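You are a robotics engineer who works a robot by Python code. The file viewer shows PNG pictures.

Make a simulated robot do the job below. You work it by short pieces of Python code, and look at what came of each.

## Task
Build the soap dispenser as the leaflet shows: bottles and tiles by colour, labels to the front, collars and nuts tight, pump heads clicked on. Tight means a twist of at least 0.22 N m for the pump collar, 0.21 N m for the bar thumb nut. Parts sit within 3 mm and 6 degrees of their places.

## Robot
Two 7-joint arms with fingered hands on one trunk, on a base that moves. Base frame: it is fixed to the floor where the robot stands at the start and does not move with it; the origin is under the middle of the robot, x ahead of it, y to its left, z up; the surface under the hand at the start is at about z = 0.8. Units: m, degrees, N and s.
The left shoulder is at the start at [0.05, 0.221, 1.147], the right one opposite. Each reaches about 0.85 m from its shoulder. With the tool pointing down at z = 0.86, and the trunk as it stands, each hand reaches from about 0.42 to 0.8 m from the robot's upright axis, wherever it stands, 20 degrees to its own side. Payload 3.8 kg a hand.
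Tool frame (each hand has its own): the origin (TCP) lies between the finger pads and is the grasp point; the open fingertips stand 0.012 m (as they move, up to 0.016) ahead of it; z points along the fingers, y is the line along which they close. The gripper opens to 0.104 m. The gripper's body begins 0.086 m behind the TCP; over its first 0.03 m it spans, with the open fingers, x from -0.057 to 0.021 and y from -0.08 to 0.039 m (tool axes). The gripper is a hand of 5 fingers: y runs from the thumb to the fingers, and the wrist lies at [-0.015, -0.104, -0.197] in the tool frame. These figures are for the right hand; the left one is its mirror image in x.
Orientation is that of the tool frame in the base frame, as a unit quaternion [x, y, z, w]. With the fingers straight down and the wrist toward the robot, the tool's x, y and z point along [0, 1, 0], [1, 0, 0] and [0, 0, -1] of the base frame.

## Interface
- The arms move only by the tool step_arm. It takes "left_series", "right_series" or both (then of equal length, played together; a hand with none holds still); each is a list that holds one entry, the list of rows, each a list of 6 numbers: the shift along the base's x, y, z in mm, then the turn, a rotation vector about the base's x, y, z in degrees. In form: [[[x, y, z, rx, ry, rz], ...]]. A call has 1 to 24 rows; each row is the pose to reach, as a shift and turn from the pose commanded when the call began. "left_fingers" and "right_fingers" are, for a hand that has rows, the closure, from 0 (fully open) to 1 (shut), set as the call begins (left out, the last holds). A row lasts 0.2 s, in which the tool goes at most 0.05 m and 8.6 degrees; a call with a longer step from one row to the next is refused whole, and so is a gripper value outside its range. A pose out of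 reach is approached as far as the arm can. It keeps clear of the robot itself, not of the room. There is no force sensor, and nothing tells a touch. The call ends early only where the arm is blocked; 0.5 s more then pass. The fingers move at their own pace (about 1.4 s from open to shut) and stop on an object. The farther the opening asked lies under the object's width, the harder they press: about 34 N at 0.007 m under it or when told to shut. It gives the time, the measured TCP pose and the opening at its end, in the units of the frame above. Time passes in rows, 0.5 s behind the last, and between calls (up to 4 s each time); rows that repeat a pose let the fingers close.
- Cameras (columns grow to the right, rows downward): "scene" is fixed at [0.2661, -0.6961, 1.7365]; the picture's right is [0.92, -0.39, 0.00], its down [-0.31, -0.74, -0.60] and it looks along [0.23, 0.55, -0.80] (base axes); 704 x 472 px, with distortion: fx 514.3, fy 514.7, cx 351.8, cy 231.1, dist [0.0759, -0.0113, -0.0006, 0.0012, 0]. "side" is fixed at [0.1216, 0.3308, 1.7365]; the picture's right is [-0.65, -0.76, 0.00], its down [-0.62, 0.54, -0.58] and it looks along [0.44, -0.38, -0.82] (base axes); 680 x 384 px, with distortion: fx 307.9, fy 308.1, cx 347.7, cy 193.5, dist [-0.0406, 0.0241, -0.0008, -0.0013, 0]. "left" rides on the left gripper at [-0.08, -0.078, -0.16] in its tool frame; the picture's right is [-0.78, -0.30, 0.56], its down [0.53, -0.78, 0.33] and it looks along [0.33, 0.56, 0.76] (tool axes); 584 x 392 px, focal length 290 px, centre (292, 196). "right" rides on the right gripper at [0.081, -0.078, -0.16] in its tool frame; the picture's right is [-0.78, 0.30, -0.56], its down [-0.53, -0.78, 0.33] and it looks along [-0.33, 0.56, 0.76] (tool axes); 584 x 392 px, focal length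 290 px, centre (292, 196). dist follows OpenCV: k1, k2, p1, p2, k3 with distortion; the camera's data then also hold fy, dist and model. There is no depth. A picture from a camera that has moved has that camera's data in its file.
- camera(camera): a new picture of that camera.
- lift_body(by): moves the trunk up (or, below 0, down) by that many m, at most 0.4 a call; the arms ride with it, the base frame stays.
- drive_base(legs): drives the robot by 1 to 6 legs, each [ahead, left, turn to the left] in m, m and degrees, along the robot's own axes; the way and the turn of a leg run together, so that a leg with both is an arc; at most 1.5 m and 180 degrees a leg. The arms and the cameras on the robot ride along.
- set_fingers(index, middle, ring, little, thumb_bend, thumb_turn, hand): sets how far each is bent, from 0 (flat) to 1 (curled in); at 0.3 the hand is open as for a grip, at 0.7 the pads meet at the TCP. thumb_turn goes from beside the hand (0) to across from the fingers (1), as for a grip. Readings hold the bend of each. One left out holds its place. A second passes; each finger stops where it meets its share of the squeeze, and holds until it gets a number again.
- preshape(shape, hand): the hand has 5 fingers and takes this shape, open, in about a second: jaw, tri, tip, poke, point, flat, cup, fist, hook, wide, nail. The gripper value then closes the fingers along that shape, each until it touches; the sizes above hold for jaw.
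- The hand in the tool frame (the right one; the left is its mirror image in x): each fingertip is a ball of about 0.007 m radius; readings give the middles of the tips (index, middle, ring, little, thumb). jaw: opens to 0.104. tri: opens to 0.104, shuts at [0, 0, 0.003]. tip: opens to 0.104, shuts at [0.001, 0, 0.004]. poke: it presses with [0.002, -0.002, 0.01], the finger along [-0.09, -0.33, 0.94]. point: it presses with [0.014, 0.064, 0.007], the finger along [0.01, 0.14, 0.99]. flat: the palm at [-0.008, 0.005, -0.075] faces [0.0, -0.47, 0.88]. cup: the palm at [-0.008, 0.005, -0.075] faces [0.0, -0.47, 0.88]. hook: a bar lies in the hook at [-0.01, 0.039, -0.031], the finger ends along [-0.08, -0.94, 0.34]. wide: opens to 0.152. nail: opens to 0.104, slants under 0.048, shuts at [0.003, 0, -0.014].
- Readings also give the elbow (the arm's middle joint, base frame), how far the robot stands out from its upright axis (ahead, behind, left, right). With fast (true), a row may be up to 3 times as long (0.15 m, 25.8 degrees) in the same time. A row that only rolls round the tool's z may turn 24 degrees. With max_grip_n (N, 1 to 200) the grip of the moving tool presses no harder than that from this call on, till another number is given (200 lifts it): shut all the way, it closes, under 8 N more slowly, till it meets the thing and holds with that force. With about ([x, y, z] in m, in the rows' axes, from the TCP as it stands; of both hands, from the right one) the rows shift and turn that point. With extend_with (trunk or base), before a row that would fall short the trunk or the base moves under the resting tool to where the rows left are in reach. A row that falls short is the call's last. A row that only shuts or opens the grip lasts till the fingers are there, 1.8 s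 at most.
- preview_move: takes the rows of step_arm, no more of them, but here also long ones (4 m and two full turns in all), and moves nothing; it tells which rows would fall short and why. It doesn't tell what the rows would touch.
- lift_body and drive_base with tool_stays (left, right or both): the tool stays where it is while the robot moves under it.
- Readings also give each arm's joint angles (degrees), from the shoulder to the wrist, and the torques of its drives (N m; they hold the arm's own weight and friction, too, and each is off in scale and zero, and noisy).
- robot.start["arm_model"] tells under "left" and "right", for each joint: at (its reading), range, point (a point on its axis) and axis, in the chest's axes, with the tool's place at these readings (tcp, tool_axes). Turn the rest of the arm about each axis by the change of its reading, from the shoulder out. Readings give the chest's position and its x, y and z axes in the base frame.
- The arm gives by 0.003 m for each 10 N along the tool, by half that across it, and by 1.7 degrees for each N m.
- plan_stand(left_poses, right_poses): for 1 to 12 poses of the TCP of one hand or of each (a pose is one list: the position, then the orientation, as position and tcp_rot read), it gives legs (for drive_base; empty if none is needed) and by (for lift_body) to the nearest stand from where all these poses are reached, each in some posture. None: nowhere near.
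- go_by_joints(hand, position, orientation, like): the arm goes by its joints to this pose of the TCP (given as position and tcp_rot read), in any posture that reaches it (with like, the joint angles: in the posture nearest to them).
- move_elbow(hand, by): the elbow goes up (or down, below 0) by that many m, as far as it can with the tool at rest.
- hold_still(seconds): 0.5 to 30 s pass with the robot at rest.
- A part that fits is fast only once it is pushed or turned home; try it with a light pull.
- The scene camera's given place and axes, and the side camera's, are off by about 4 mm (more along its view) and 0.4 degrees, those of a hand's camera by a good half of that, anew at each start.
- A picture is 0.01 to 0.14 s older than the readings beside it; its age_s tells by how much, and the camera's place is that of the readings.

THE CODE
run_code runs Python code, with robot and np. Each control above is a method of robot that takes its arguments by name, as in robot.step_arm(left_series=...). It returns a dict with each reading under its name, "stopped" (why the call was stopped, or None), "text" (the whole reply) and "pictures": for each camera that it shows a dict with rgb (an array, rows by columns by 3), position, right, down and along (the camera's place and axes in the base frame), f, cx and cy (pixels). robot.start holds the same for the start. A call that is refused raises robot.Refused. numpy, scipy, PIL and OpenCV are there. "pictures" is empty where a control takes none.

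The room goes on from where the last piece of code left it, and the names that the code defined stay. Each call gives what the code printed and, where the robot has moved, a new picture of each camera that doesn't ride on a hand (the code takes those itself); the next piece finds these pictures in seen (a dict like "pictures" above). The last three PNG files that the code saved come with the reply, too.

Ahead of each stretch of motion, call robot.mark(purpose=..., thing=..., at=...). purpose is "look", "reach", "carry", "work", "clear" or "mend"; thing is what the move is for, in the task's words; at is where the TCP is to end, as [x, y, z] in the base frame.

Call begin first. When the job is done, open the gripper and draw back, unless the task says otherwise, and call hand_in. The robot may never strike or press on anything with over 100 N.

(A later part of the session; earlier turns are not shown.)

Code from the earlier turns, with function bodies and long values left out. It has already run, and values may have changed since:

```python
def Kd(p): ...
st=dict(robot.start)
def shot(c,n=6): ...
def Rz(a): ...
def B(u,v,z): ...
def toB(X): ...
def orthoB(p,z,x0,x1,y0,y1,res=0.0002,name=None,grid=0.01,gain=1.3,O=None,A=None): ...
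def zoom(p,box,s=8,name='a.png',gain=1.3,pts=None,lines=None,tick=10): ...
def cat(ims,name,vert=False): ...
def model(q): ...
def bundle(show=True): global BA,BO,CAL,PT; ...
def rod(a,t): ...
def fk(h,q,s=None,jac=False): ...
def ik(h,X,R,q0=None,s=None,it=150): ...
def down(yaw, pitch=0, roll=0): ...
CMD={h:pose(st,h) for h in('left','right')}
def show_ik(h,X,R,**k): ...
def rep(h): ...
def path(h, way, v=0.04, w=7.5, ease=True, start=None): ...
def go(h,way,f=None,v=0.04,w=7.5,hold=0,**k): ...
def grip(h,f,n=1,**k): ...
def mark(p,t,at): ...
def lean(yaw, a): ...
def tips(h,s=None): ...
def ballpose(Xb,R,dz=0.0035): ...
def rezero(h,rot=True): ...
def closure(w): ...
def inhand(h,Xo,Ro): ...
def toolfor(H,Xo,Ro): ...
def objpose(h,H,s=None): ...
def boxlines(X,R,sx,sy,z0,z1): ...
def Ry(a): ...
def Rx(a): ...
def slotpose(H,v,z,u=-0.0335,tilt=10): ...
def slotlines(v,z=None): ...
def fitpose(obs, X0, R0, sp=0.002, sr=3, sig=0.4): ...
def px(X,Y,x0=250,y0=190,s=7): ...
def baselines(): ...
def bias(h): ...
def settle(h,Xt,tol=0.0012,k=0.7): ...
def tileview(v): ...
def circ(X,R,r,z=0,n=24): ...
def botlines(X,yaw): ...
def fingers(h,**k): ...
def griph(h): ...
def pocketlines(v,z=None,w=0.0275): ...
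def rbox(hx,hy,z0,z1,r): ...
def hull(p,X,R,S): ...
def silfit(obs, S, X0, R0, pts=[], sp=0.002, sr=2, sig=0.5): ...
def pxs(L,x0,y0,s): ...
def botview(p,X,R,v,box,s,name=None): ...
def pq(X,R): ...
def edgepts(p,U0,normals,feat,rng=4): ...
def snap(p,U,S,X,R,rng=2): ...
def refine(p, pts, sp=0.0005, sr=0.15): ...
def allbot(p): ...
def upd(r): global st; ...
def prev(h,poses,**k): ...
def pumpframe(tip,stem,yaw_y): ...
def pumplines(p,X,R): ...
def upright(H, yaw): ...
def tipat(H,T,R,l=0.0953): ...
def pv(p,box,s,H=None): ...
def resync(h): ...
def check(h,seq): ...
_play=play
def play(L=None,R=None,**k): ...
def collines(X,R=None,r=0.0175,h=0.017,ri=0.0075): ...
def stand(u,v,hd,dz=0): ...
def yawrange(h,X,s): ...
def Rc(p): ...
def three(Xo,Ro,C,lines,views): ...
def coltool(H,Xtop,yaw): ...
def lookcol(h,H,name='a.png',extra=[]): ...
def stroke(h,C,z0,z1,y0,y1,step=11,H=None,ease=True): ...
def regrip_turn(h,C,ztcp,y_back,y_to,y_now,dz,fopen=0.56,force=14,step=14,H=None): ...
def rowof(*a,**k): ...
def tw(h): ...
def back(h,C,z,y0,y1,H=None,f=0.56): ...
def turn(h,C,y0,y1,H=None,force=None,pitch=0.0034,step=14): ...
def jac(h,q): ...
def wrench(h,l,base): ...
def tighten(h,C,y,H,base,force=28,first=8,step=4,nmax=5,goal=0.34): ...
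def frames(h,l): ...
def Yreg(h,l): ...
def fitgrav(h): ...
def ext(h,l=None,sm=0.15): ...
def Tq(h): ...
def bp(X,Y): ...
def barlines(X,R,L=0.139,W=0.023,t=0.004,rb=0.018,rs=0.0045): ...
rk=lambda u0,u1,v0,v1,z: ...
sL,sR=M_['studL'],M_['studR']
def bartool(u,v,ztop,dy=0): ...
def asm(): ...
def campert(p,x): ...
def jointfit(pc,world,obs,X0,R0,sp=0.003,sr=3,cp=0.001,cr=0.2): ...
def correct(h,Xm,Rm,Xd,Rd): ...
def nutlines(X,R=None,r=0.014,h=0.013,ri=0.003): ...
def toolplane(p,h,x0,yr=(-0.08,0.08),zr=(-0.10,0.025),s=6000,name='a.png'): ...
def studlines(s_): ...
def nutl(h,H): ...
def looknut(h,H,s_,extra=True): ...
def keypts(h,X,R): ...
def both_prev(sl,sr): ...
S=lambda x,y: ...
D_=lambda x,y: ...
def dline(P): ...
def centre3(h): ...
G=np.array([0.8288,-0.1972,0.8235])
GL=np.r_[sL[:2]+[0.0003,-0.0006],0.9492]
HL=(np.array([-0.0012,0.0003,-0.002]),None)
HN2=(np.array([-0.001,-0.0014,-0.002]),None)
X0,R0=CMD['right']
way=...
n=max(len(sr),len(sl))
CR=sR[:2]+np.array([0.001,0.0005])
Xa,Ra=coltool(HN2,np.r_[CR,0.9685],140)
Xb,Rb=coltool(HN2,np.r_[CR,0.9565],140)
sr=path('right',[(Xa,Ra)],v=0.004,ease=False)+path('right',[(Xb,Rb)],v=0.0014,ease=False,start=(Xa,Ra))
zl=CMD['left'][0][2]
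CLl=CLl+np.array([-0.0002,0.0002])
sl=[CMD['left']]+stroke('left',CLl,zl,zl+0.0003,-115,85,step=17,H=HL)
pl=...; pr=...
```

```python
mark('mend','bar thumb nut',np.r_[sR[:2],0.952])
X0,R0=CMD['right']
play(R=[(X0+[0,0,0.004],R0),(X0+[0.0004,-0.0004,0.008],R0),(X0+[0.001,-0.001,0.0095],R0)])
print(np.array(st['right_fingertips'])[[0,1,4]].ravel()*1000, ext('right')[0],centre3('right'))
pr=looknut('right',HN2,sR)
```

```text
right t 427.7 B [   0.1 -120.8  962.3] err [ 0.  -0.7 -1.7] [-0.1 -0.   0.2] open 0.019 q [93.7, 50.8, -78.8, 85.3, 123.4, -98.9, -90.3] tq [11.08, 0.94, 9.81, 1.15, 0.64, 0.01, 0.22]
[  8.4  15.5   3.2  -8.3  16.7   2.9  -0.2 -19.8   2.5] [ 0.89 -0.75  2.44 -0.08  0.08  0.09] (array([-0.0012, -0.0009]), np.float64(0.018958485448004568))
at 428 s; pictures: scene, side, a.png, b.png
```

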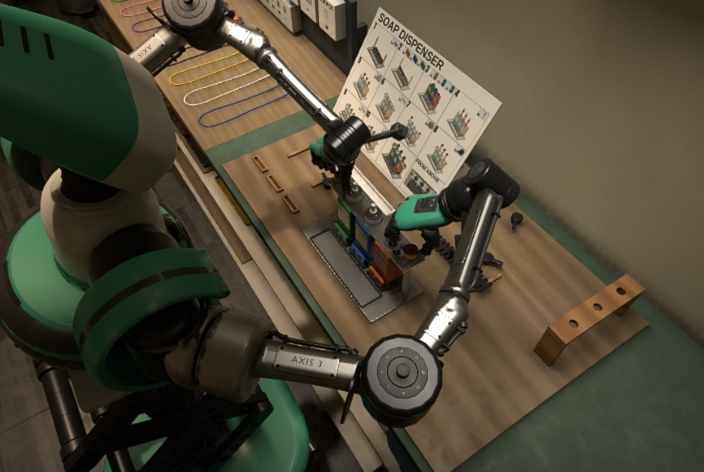

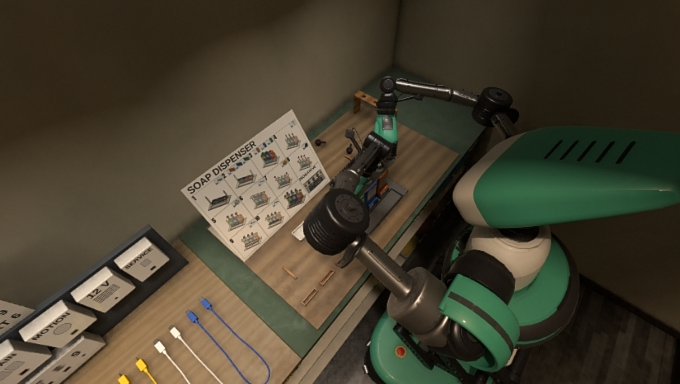

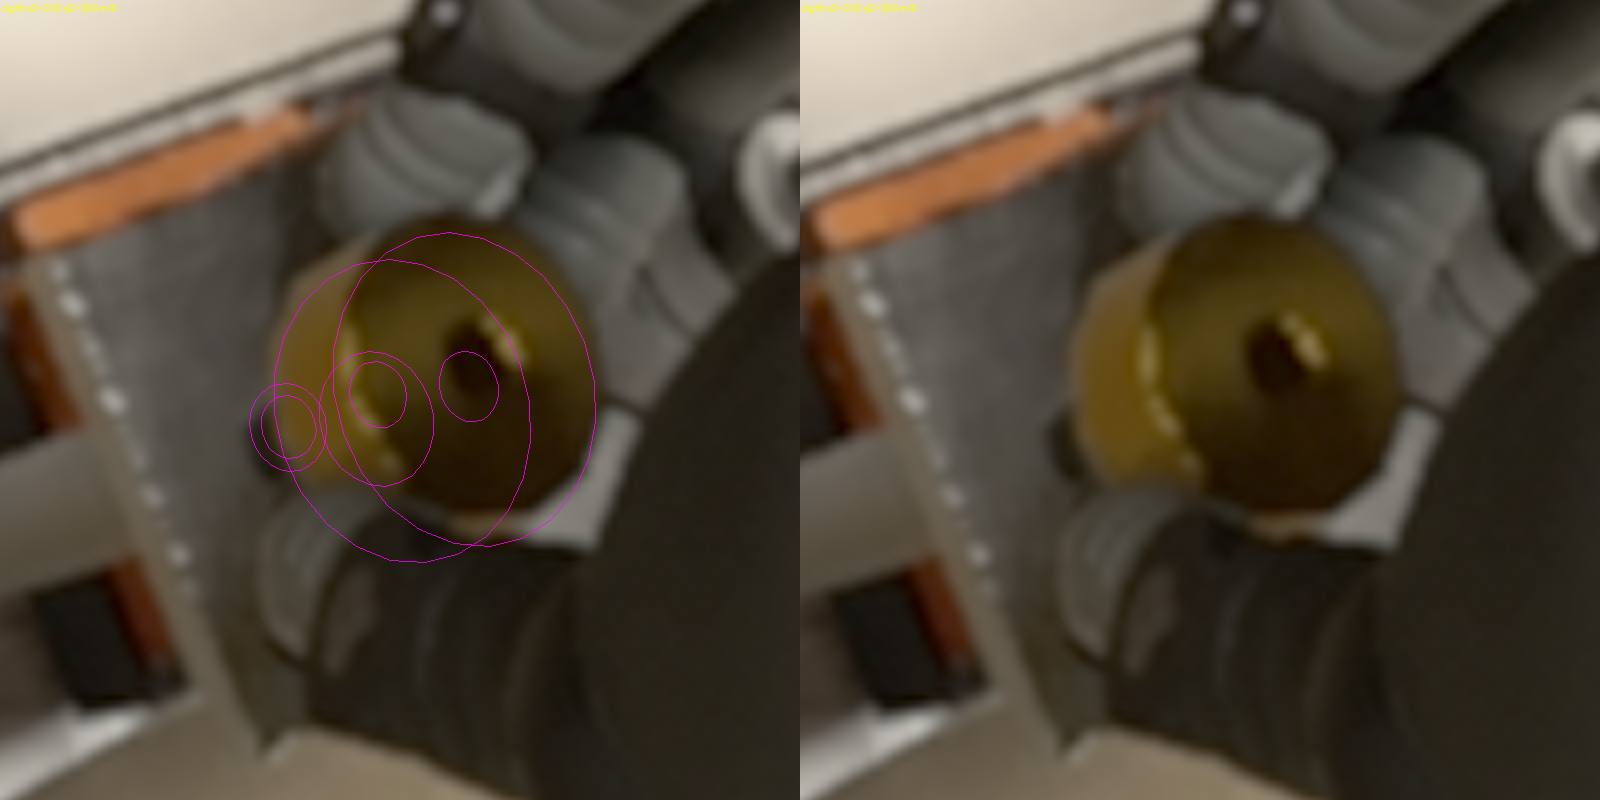

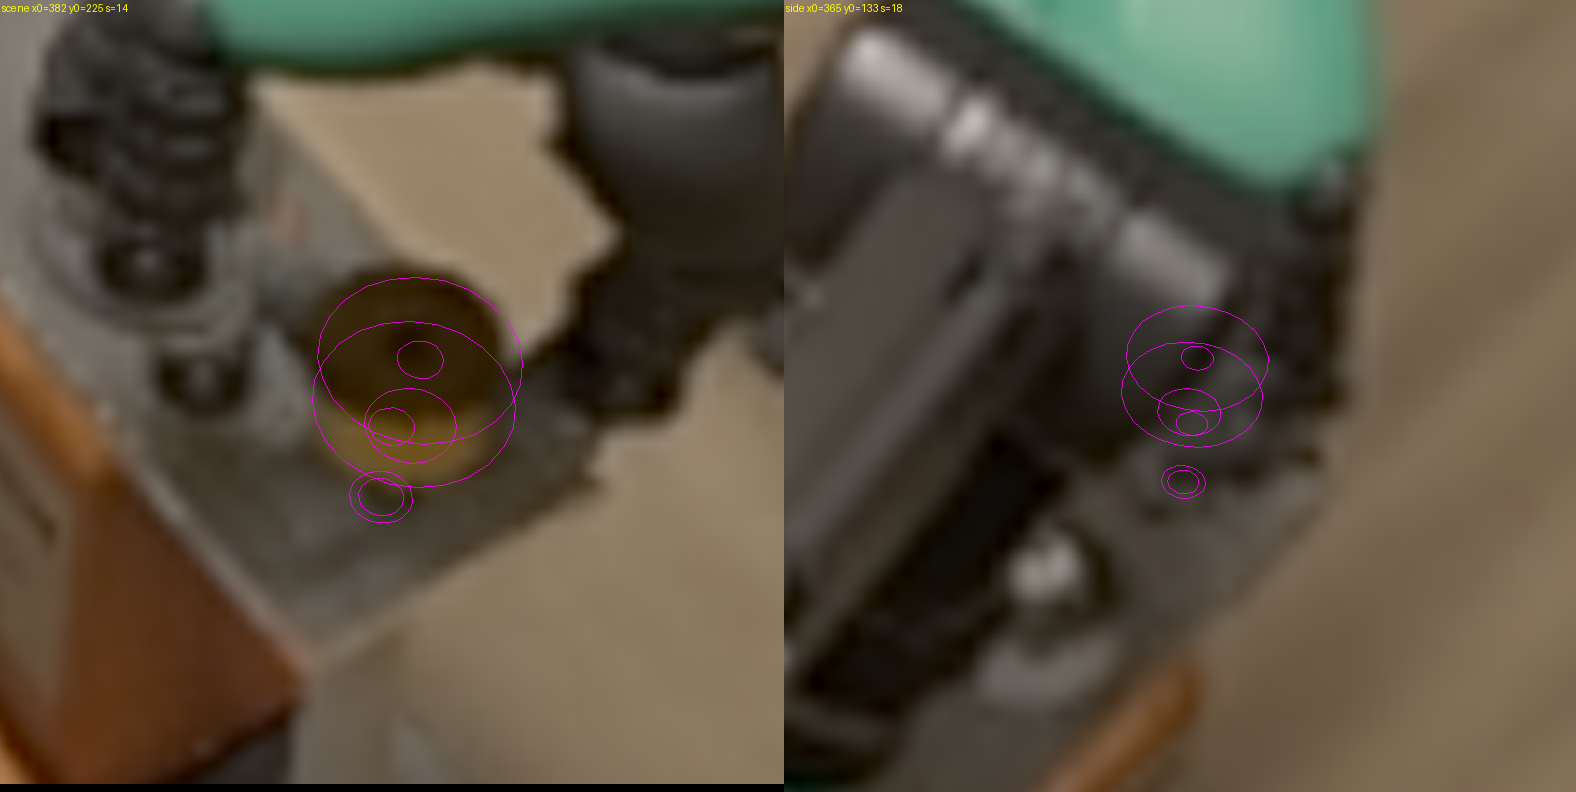

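```python
X0,R0=CMD['right']; print(X0)
d=np.array([0.0008,-0.0013,0])
play(R=[(X0+d,R0),(X0+d-[0,0,0.002],R0),(X0+d-[0,0,0.004],R0),(X0+d-[0,0,0.006],R0)])
print(np.array(st['right_fingertips'])[[0,1,4]].ravel()*1000, ext('right')[0],centre3('right'))
pr=looknut('right',HN2,sR)
```

```text
[ 0.5727 -0.2331  0.964 ]
right t 428.9 B [   0.9 -120.9  958. ] err [0.  0.6 0. ] [0.  0.  0.2] open 0.019 q [93.1, 51.0, -78.8, 85.5, 123.1, -98.5, -90.7] tq [10.28, 2.47, 9.59, 1.36, 0.37, 0.06, 0.16]
[  8.4  15.5   3.2  -8.3  16.7   2.9   0.4 -18.6   2.5] [ 0.82 -1.66  0.51  0.07 -0.02  0.03] (array([-0.0011, -0.0003]), np.float64(0.018409498958612592))
at 429 s; pictures: scene, side, a.png, b.png
```

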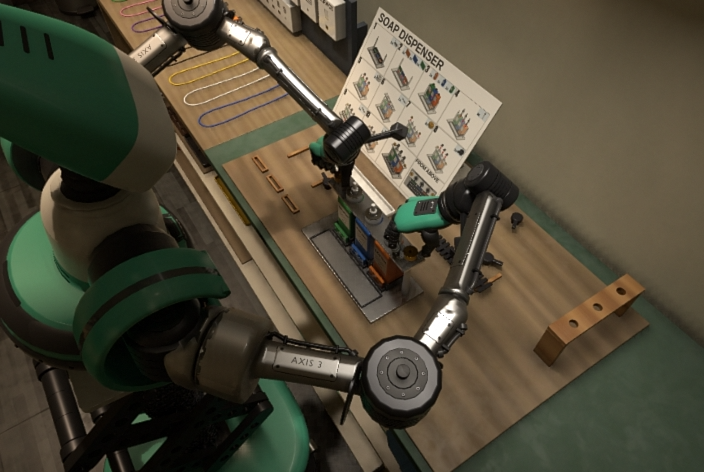

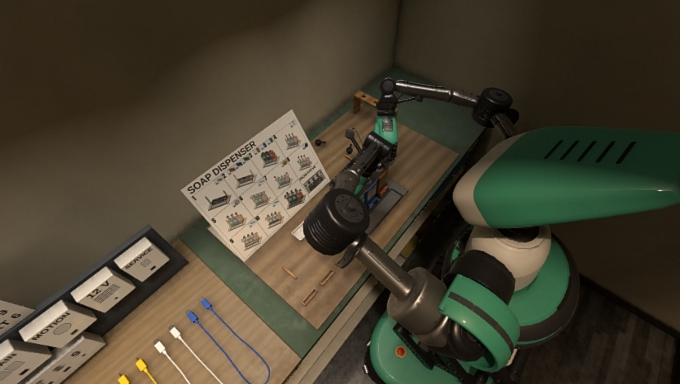

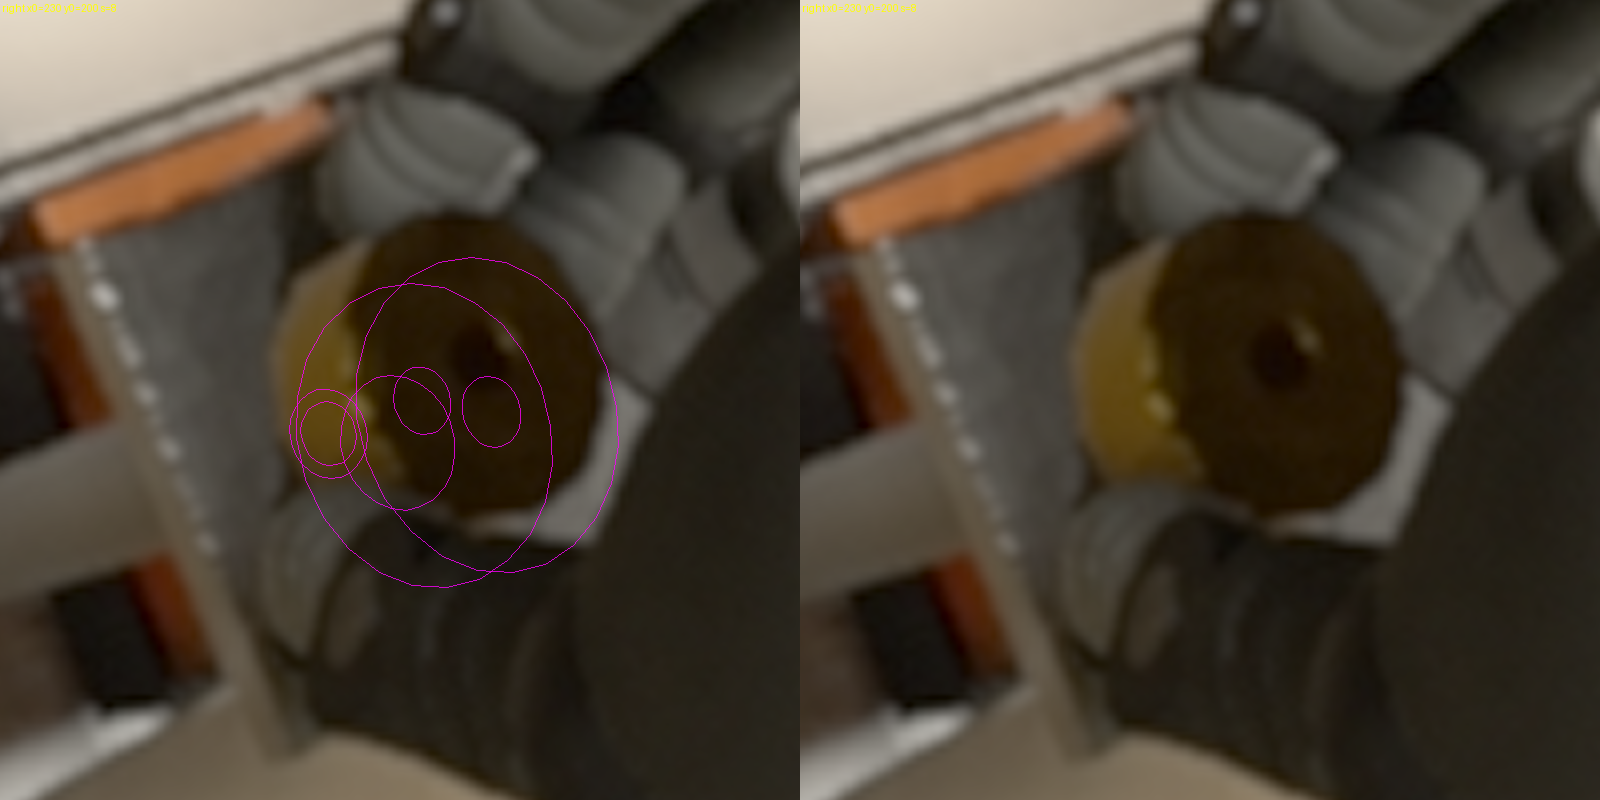

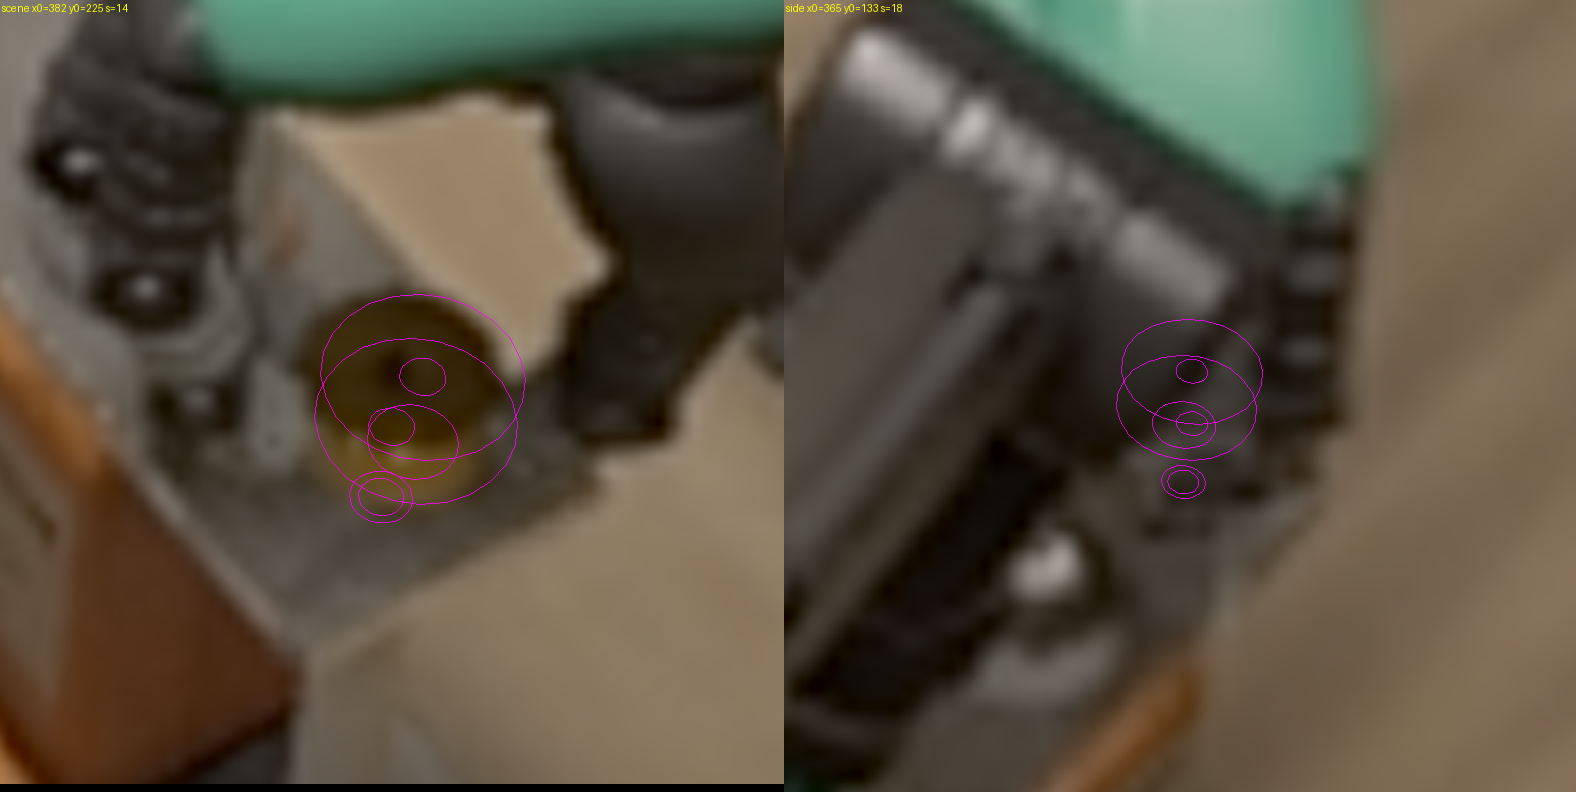

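```python
X0,R0=CMD['right']
d=np.array([-0.0003,0.0005,0])
play(R=[(X0+d*min(1,i/2)-[0,0,0.0095*i/5],R0) for i in range(1,6)])
print(np.array(st['right_fingertips'])[[0,1,4]].ravel()*1000, ext('right')[0],centre3('right'),CMD['right'][0])
pr=looknut('right',HN2,sR,extra=False)
```

```text
right t 430.3 B [  -0.1 -121.1  949.3] err [-0.7 -0.2  0.8] [0.1 0.2 0.2] open 0.0191 q [92.2, 51.0, -78.9, 85.3, 122.7, -97.9, -91.3] tq [9.38, 1.64, 8.08, 0.35, -0.03, 0.4, 0.04]
[  7.9  14.3   4.   -8.3  16.7   2.9  -0.6 -19.6   3. ] [ 2.82 -0.8  -3.54  0.1   0.16  0.1 ] (array([-0.0027, -0.0011]), np.float64(0.018644386646047062)) [ 0.5732 -0.2339  0.9485]
at 430 s; pictures: scene, side, a.png
```

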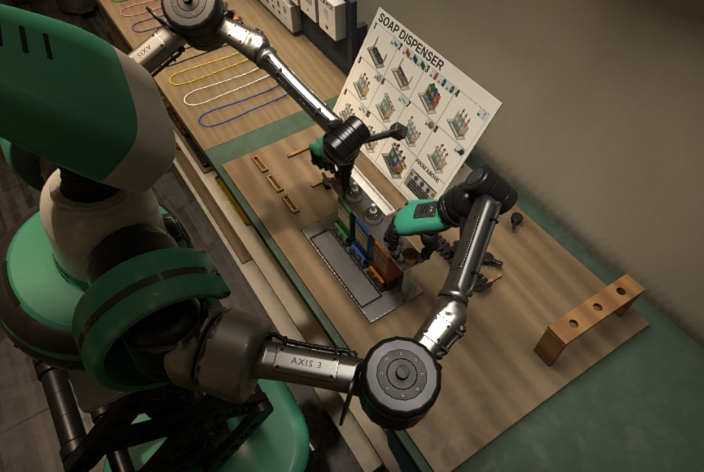

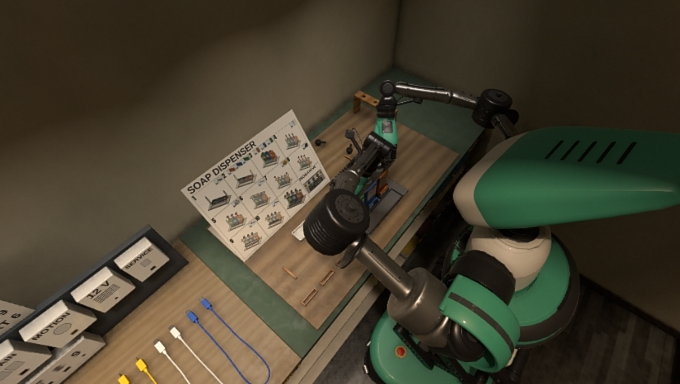

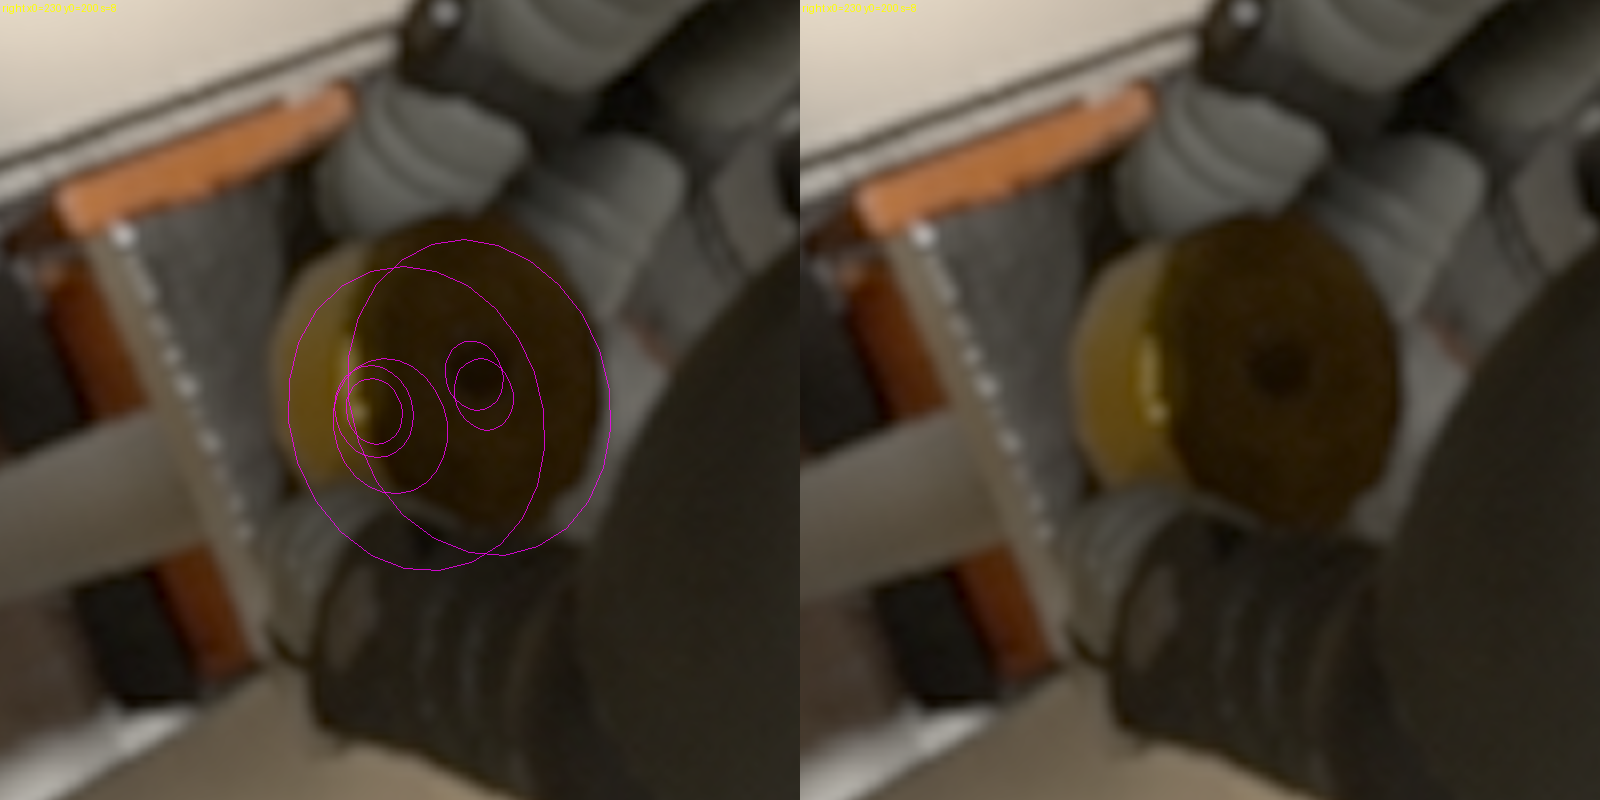

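```python
CR=np.array([0.574,-0.2333]); HRn=(np.array([-0.001,-0.001,-0.002]),None)
def nstroke(L=None,R=None,close=(),step=13,force=14):
    # L,R = (yaw0,yaw1,z0,z1)
    a={}
    n=max(int(np.ceil(abs(s[1]-s[0])/step))+1 for s in (L,R) if s)
    for key,h,s,C,H_ in (('L','left',L,CLl,HL),('R','right',R,CR,HRn)):
        if not s: continue
        w=np.ones(n); 
        if n>3: w[0]=w[-1]=0.5
        rows=[]
        for t in np.cumsum(w)/w.sum():
            R_=down(s[0]+(s[1]-s[0])*t); rows.append((np.r_[C,s[2]+(s[3]-s[2])*t]-R_.apply([H_[0][0],H_[0][1],0]),R_))
        a[key]=([CMD[h]]*2 if close else [])+rows
    k={}
    if 'left' in close: k['lf']=1.0
    if 'right' in close: k['rf']=1.0
    if close: k['max_grip_n']=force
    if L and R:
        if not both_prev(a['L'],a['R']): raise RuntimeError('reach')
        _play(**a,**k)
    else: play(**a,**k)
    return [Tq(h) for h,s in (('left',L),('right',R)) if s]
def nutpics(name='a.png'):
    pl=shot('left',4); pr=shot('right',4)
    cat([zoom(pl,(255,200,355,300),8,None,gain=1.7),zoom(pr,(230,200,330,300),8,None,gain=1.7)],name); return pl,pr
mark('work','bar thumb nuts',np.r_[sR[:2],0.945])
zl=CMD['left'][0][2]; zr=CMD['right'][0][2]; print(zl,zr)
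nstroke(L=(85,-115,zl-0.0006,zl-0.0016),R=(140,-70,zr,zr-0.001),close=('left',))
pl,pr=nutpics()
```

```text
0.9475 0.9485
every row is in reach
left t 435.4 B [  2.  118.  947.2] err [-0.2 -0.9  1.3] [-0.5 -0.3 -0.2] open 0.0192 q [105.4, 31.8, -98.8, 83.0, 133.3, -77.1, -81.0] tq [16.18, -0.4, 5.76, -0.97, 0.46, -0.84, 0.18]
right t 435.4 B [   2.  -121.8  949.6] err [-0.6 -0.6  2.1] [-0.1 -0.5  0. ] open 0.0183 q [111.9, 40.9, -103.7, 110.3, 77.1, -113.3, 145.6] tq [8.94, 0.14, 7.59, -0.99, -0.16, -0.33, 0.2]
   T -0.02 (lag -0.11, tq 0.07) F [-3.06  2.54 -2.74] thumb [  1.1 -18.8] idx [-8.9 17.4] mid [ 8.4 14.1]
   T 0.04 (lag 0.02, tq 0.06) F [ 0.94 -0.52 -1.46] thumb [ -0.1 -19.3] idx [ 8.8 14.3] mid [-9.9 14.7]
at 435 s; pictures: scene, side, a.png
```

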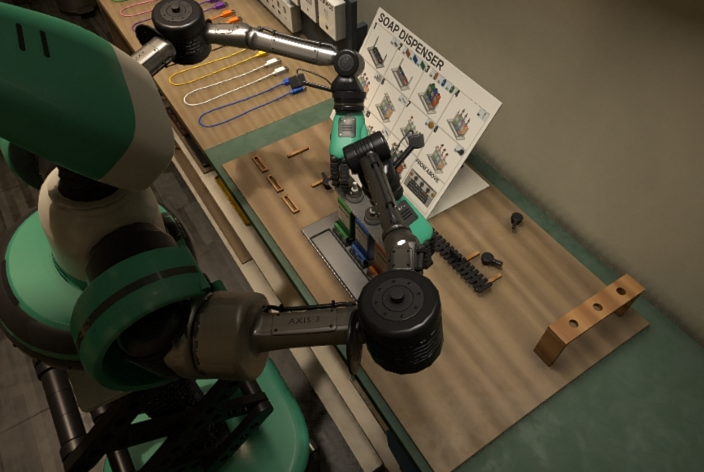

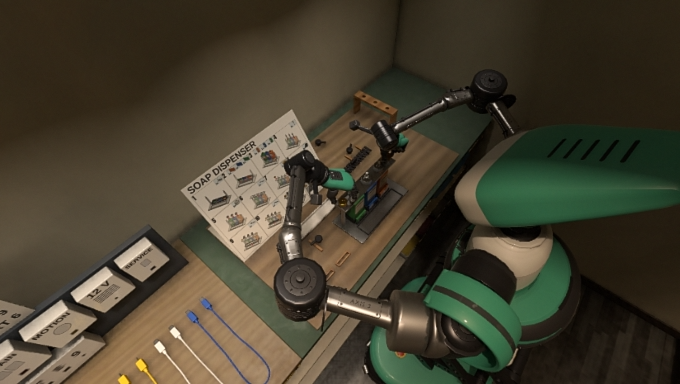

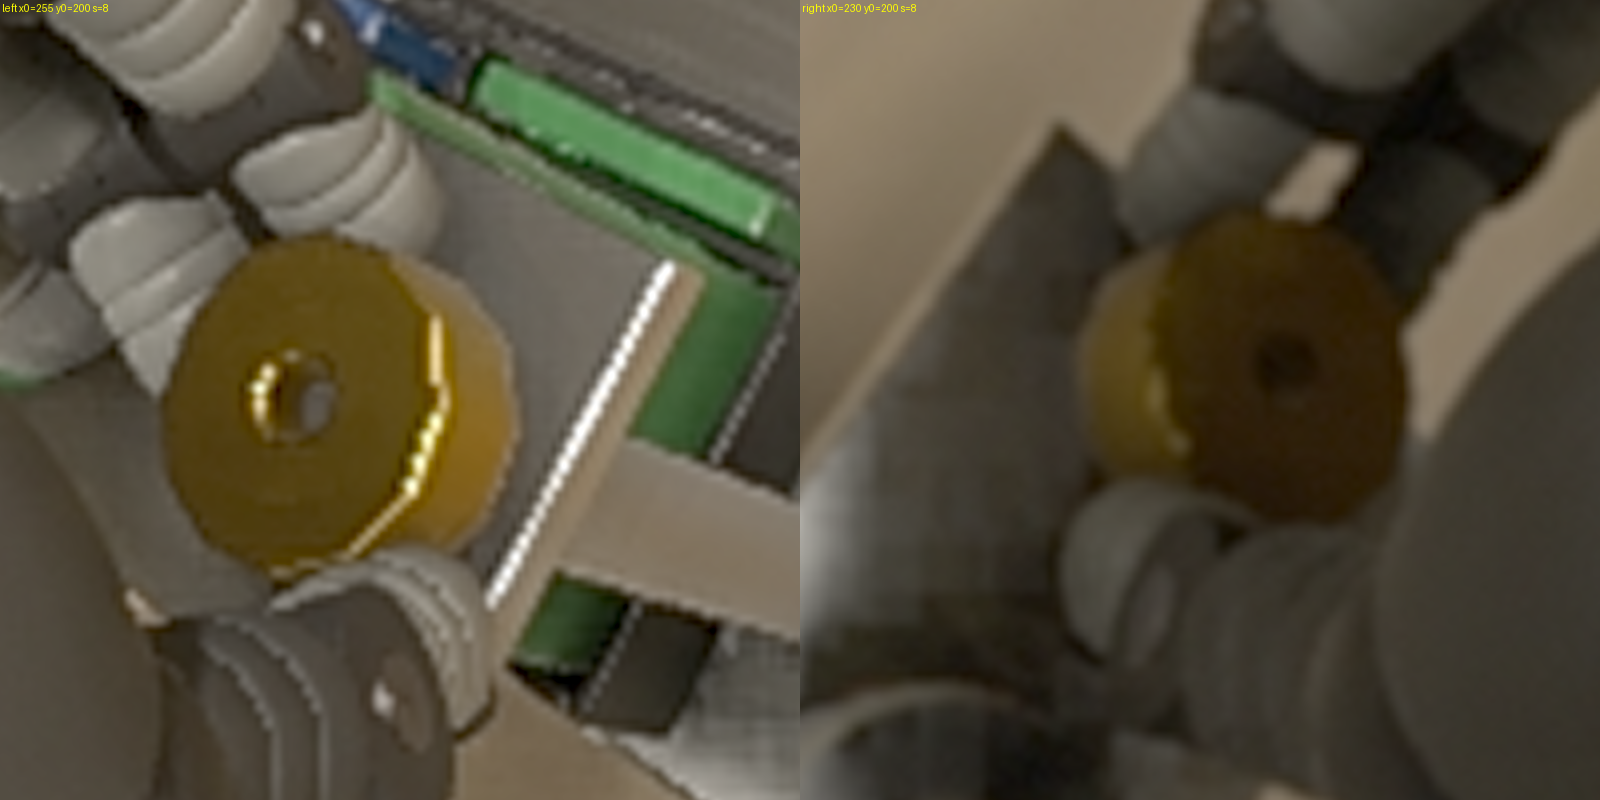

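```python
def nback(L=None,R=None,z=None,step=17,f=0.64):
    a={};k={}
    n=max(int(np.ceil(abs(s[1]-s[0])/step))+1 for s in (L,R) if s)
    for key,h,s,C,H_ in (('L','left',L,CLl,HL),('R','right',R,CR,HRn)):
        if not s: continue
        w=np.ones(n); w[0]=w[-1]=0.5; z0=CMD[h][0][2]; rows=[CMD[h]]
        for t in np.cumsum(w)/w.sum():
            R_=down(s[0]+(s[1]-s[0])*t); rows.append((np.r_[C,z0+(s[2]-z0)*t]-R_.apply([H_[0][0],H_[0][1],0]),R_))
        a[key]=rows; k['lf' if h=='left' else 'rf']=f
    if L and R:
        if not both_prev(a['L'],a['R']): raise RuntimeError('reach')
        _play(**a,**k,quiet=True)
    else: play(**a,**k,quiet=True)
CLl=CLl+np.array([0.0003,-0.0002])
nback(L=(-115,85,0.947),R=(-70,140,0.9485))
nstroke(L=(85,-115,0.947,0.946),R=(140,-70,0.9482,0.9472),close=('left','right'))
pl,pr=nutpics()
```

```text
every row is in reach
every row is in reach
left t 445.2 B [  1.8 118.7 946. ] err [-0.9  0.   0. ] [-0.3 -0.3  0. ] open 0.0219 q [106.6, 31.9, -99.5, 83.7, 133.8, -76.7, -80.4] tq [17.84, -2.01, 8.03, 0.29, 1.43, -0.08, 0.14]
right t 445.2 B [   2.7 -121.7  948.1] err [ 0.1 -0.3  0.9] [ 0.2 -0.4  0. ] open 0.0176 q [123.4, 38.3, -115.8, 110.8, 84.4, -105.5, 146.8] tq [9.85, -0.19, 7.96, -2.52, -0.38, -0.04, 0.34]
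   T 0.05 (lag 0.02, tq 0.08) F [-2.86 -2.44  0.52] thumb [  0.  -19.5] idx [-8.5 15.9] mid [ 9.9 15.5]
   T 0.09 (lag 0.02, tq 0.15) F [1.91 0.59 0.76] thumb [ -1.  -19.4] idx [10.2 14. ] mid [-8.7 14.1]
at 445 s; pictures: scene, side, a.png
```

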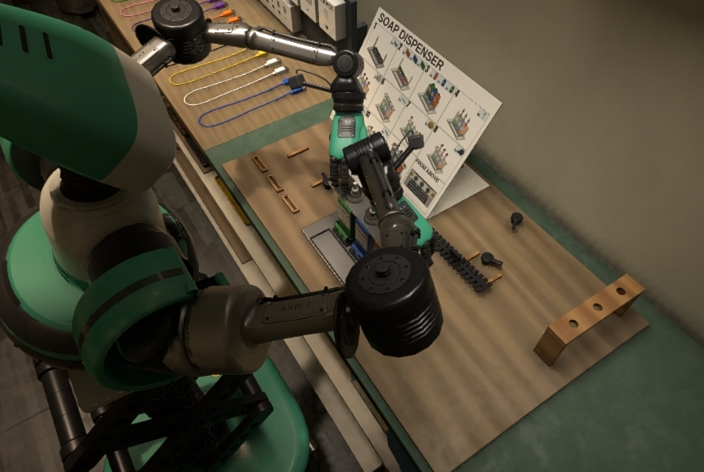

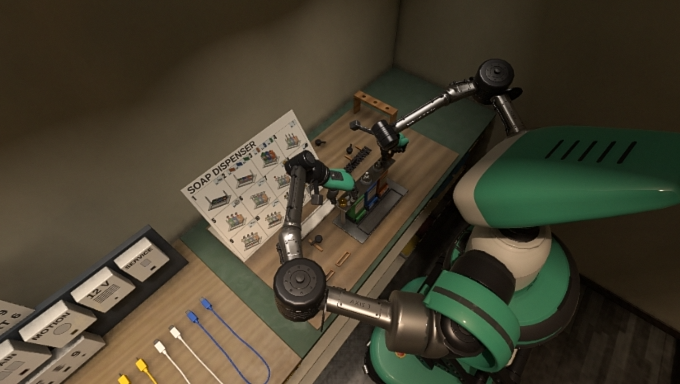

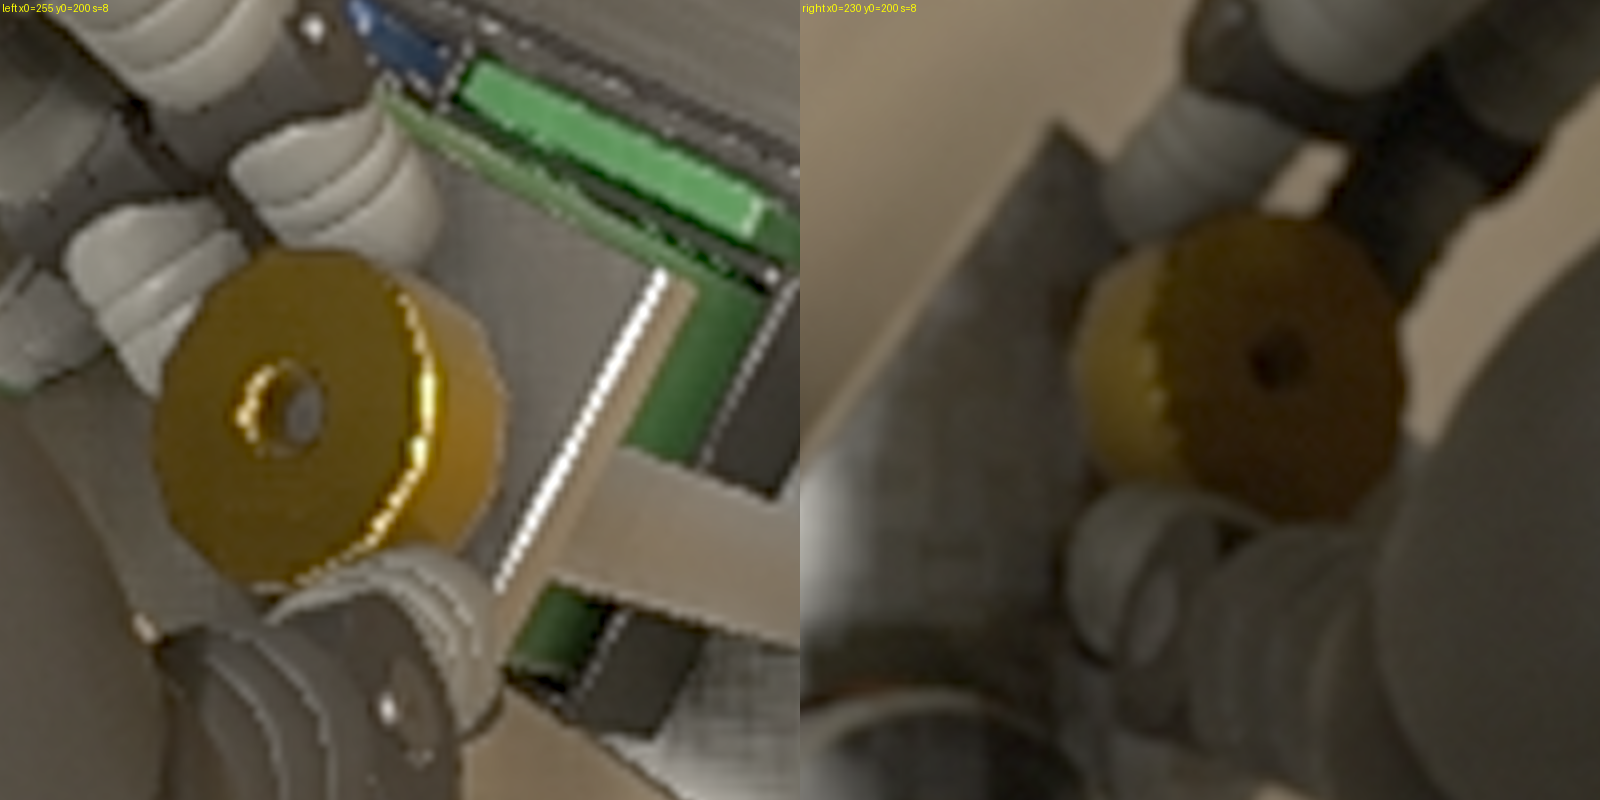

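```python
nback(L=(-115,85,0.9468),R=(-70,140,0.948))
nstroke(L=(85,-115,0.9467,0.9458),R=(140,-70,0.9478,0.9469),close=('left','right'))
pl,pr=nutpics()
```

```text
every row is in reach
every row is in reach
left t 454.9 B [  3.9 117.5 945.9] err [ 1.4 -0.8  0.1] [-0.4 -0.6  0.4] open 0.0185 q [105.3, 31.8, -98.6, 83.1, 132.7, -76.7, -80.6] tq [15.16, -1.62, 6.23, 0.81, 1.23, -0.85, 0.21]
right t 454.9 B [   2.5 -124.3  946.6] err [ 0.3 -2.9 -0.3] [ 0.1 -0.5  0. ] open 0.0182 q [122.3, 38.4, -115.5, 110.6, 83.6, -105.5, 146.8] tq [8.88, -1.16, 8.52, -1.01, 0.14, -0.07, 0.12]
   T 0.17 (lag 0.24, tq 0.10) F [-5.65 -0.77 -2.84] thumb [ -1.4 -17.4] idx [-8.5 16.7] mid [10.4 12.6]
   T 0.01 (lag 0.02, tq -0.00) F [-1.2   2.12  0.11] thumb [  1.1 -19.6] idx [ 8.9 12.8] mid [-10.6  15.4]
at 455 s; pictures: scene, side, a.png
```

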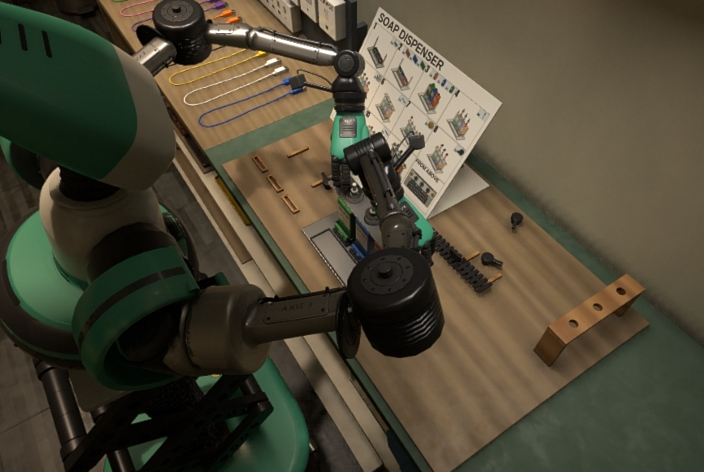

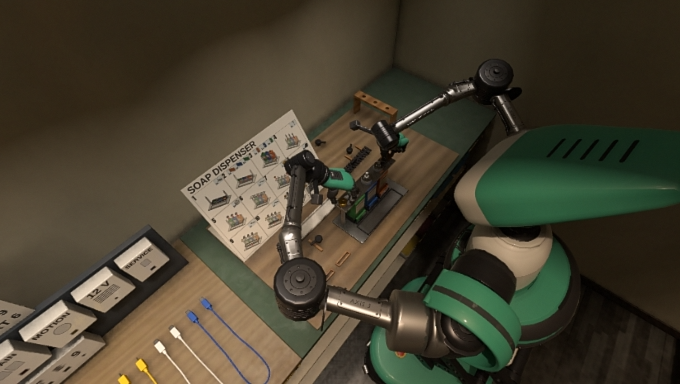

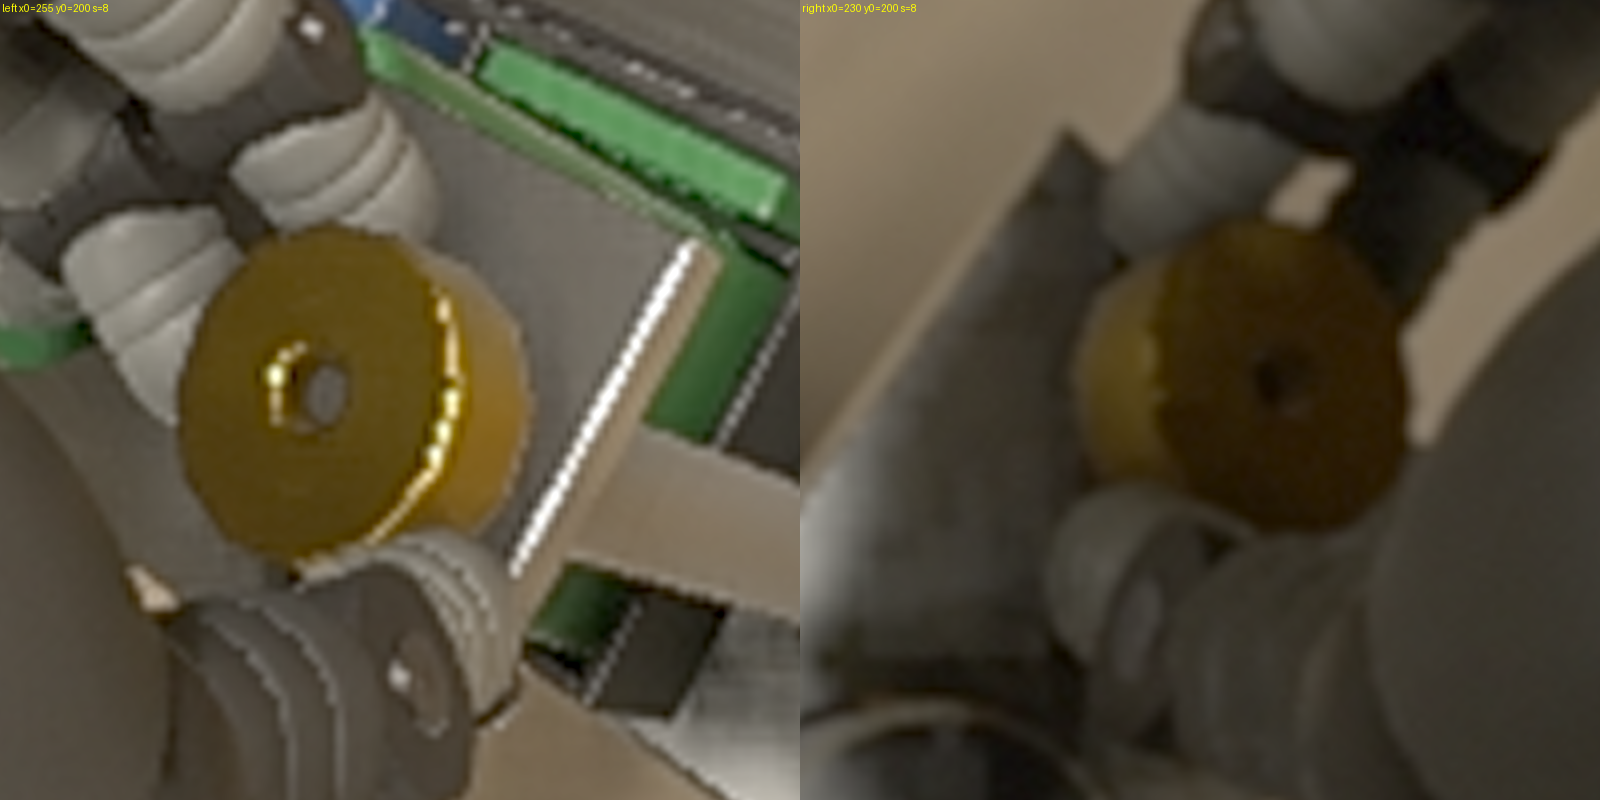

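```python
CLl=CLl+np.array([0.0005,0.0])
nback(L=(-115,85,0.9465),R=(-70,140,0.9475))
T=nstroke(L=(85,-15,0.9464,0.946),R=(140,35,0.9473,0.9469),close=('left','right'))
if max(T)<0.2:
    T=nstroke(L=(-15,-115,0.946,0.9456),R=(35,-70,0.9469,0.9465))
pl,pr=nutpics()
```

```text
every row is in reach
every row is in reach
left t 463.1 B [  3.6 119.9 945.9] err [ 1.4  0.  -0.1] [ 0.3 -0.  -0.1] open 0.0207 q [131.5, 38.7, -122.6, 122.1, 70.1, -47.9, 67.4] tq [13.03, -1.29, 7.62, -2.19, -0.31, 1.18, 0.14]
right t 463.1 B [   2.1 -118.3  948. ] err [-0.   0.9  1.1] [ 0.6 -0.2 -0.2] open 0.0169 q [130.5, 73.1, -122.7, 127.2, 75.3, -50.5, 35.4] tq [6.38, -4.09, 9.44, 1.61, 0.26, 1.71, 0.52]
   T 0.02 (lag -0.06, tq 0.11) F [ 1.33 -3.25 -1.72] thumb [  0.  -17.4] idx [-9.3 17.8] mid [ 9.1 15.2]
   T 0.06 (lag -0.11, tq 0.23) F [-1.29  4.55  0.51] thumb [ -1.2 -20.5] idx [ 8.9 13.2] mid [-9. 15.]
every row is in reach
left t 465.5 B [  3.7 118.7 944.9] err [ 0.5  0.3 -0.7] [-0.3  0.2  0.3] open 0.0205 q [105.9, 31.8, -98.2, 83.3, 133.1, -77.7, -79.8] tq [17.6, -0.96, 7.18, 0.43, 1.17, -0.39, 0.17]
right t 465.5 B [   2.1 -121.3  945.4] err [-0.6 -0.  -1.1] [ 0.1 -0.5 -0.2] open 0.0176 q [123.9, 38.1, -116.0, 110.6, 84.8, -105.5, 146.8] tq [9.98, -0.38, 9.39, -1.62, -0.33, 0.47, 0.3]
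   T 0.10 (lag 0.17, tq 0.03) F [-3.72 -0.5  -0.43] thumb [  0.9 -17.7] idx [-8.2 15.5] mid [ 9.1 15.2]
   T -0.05 (lag -0.11, tq 0.02) F [0.97 3.58 1.64] thumb [  0.6 -19.4] idx [ 8.9 13.8] mid [-9. 15.]
at 465 s; pictures: scene, side, a.png
```

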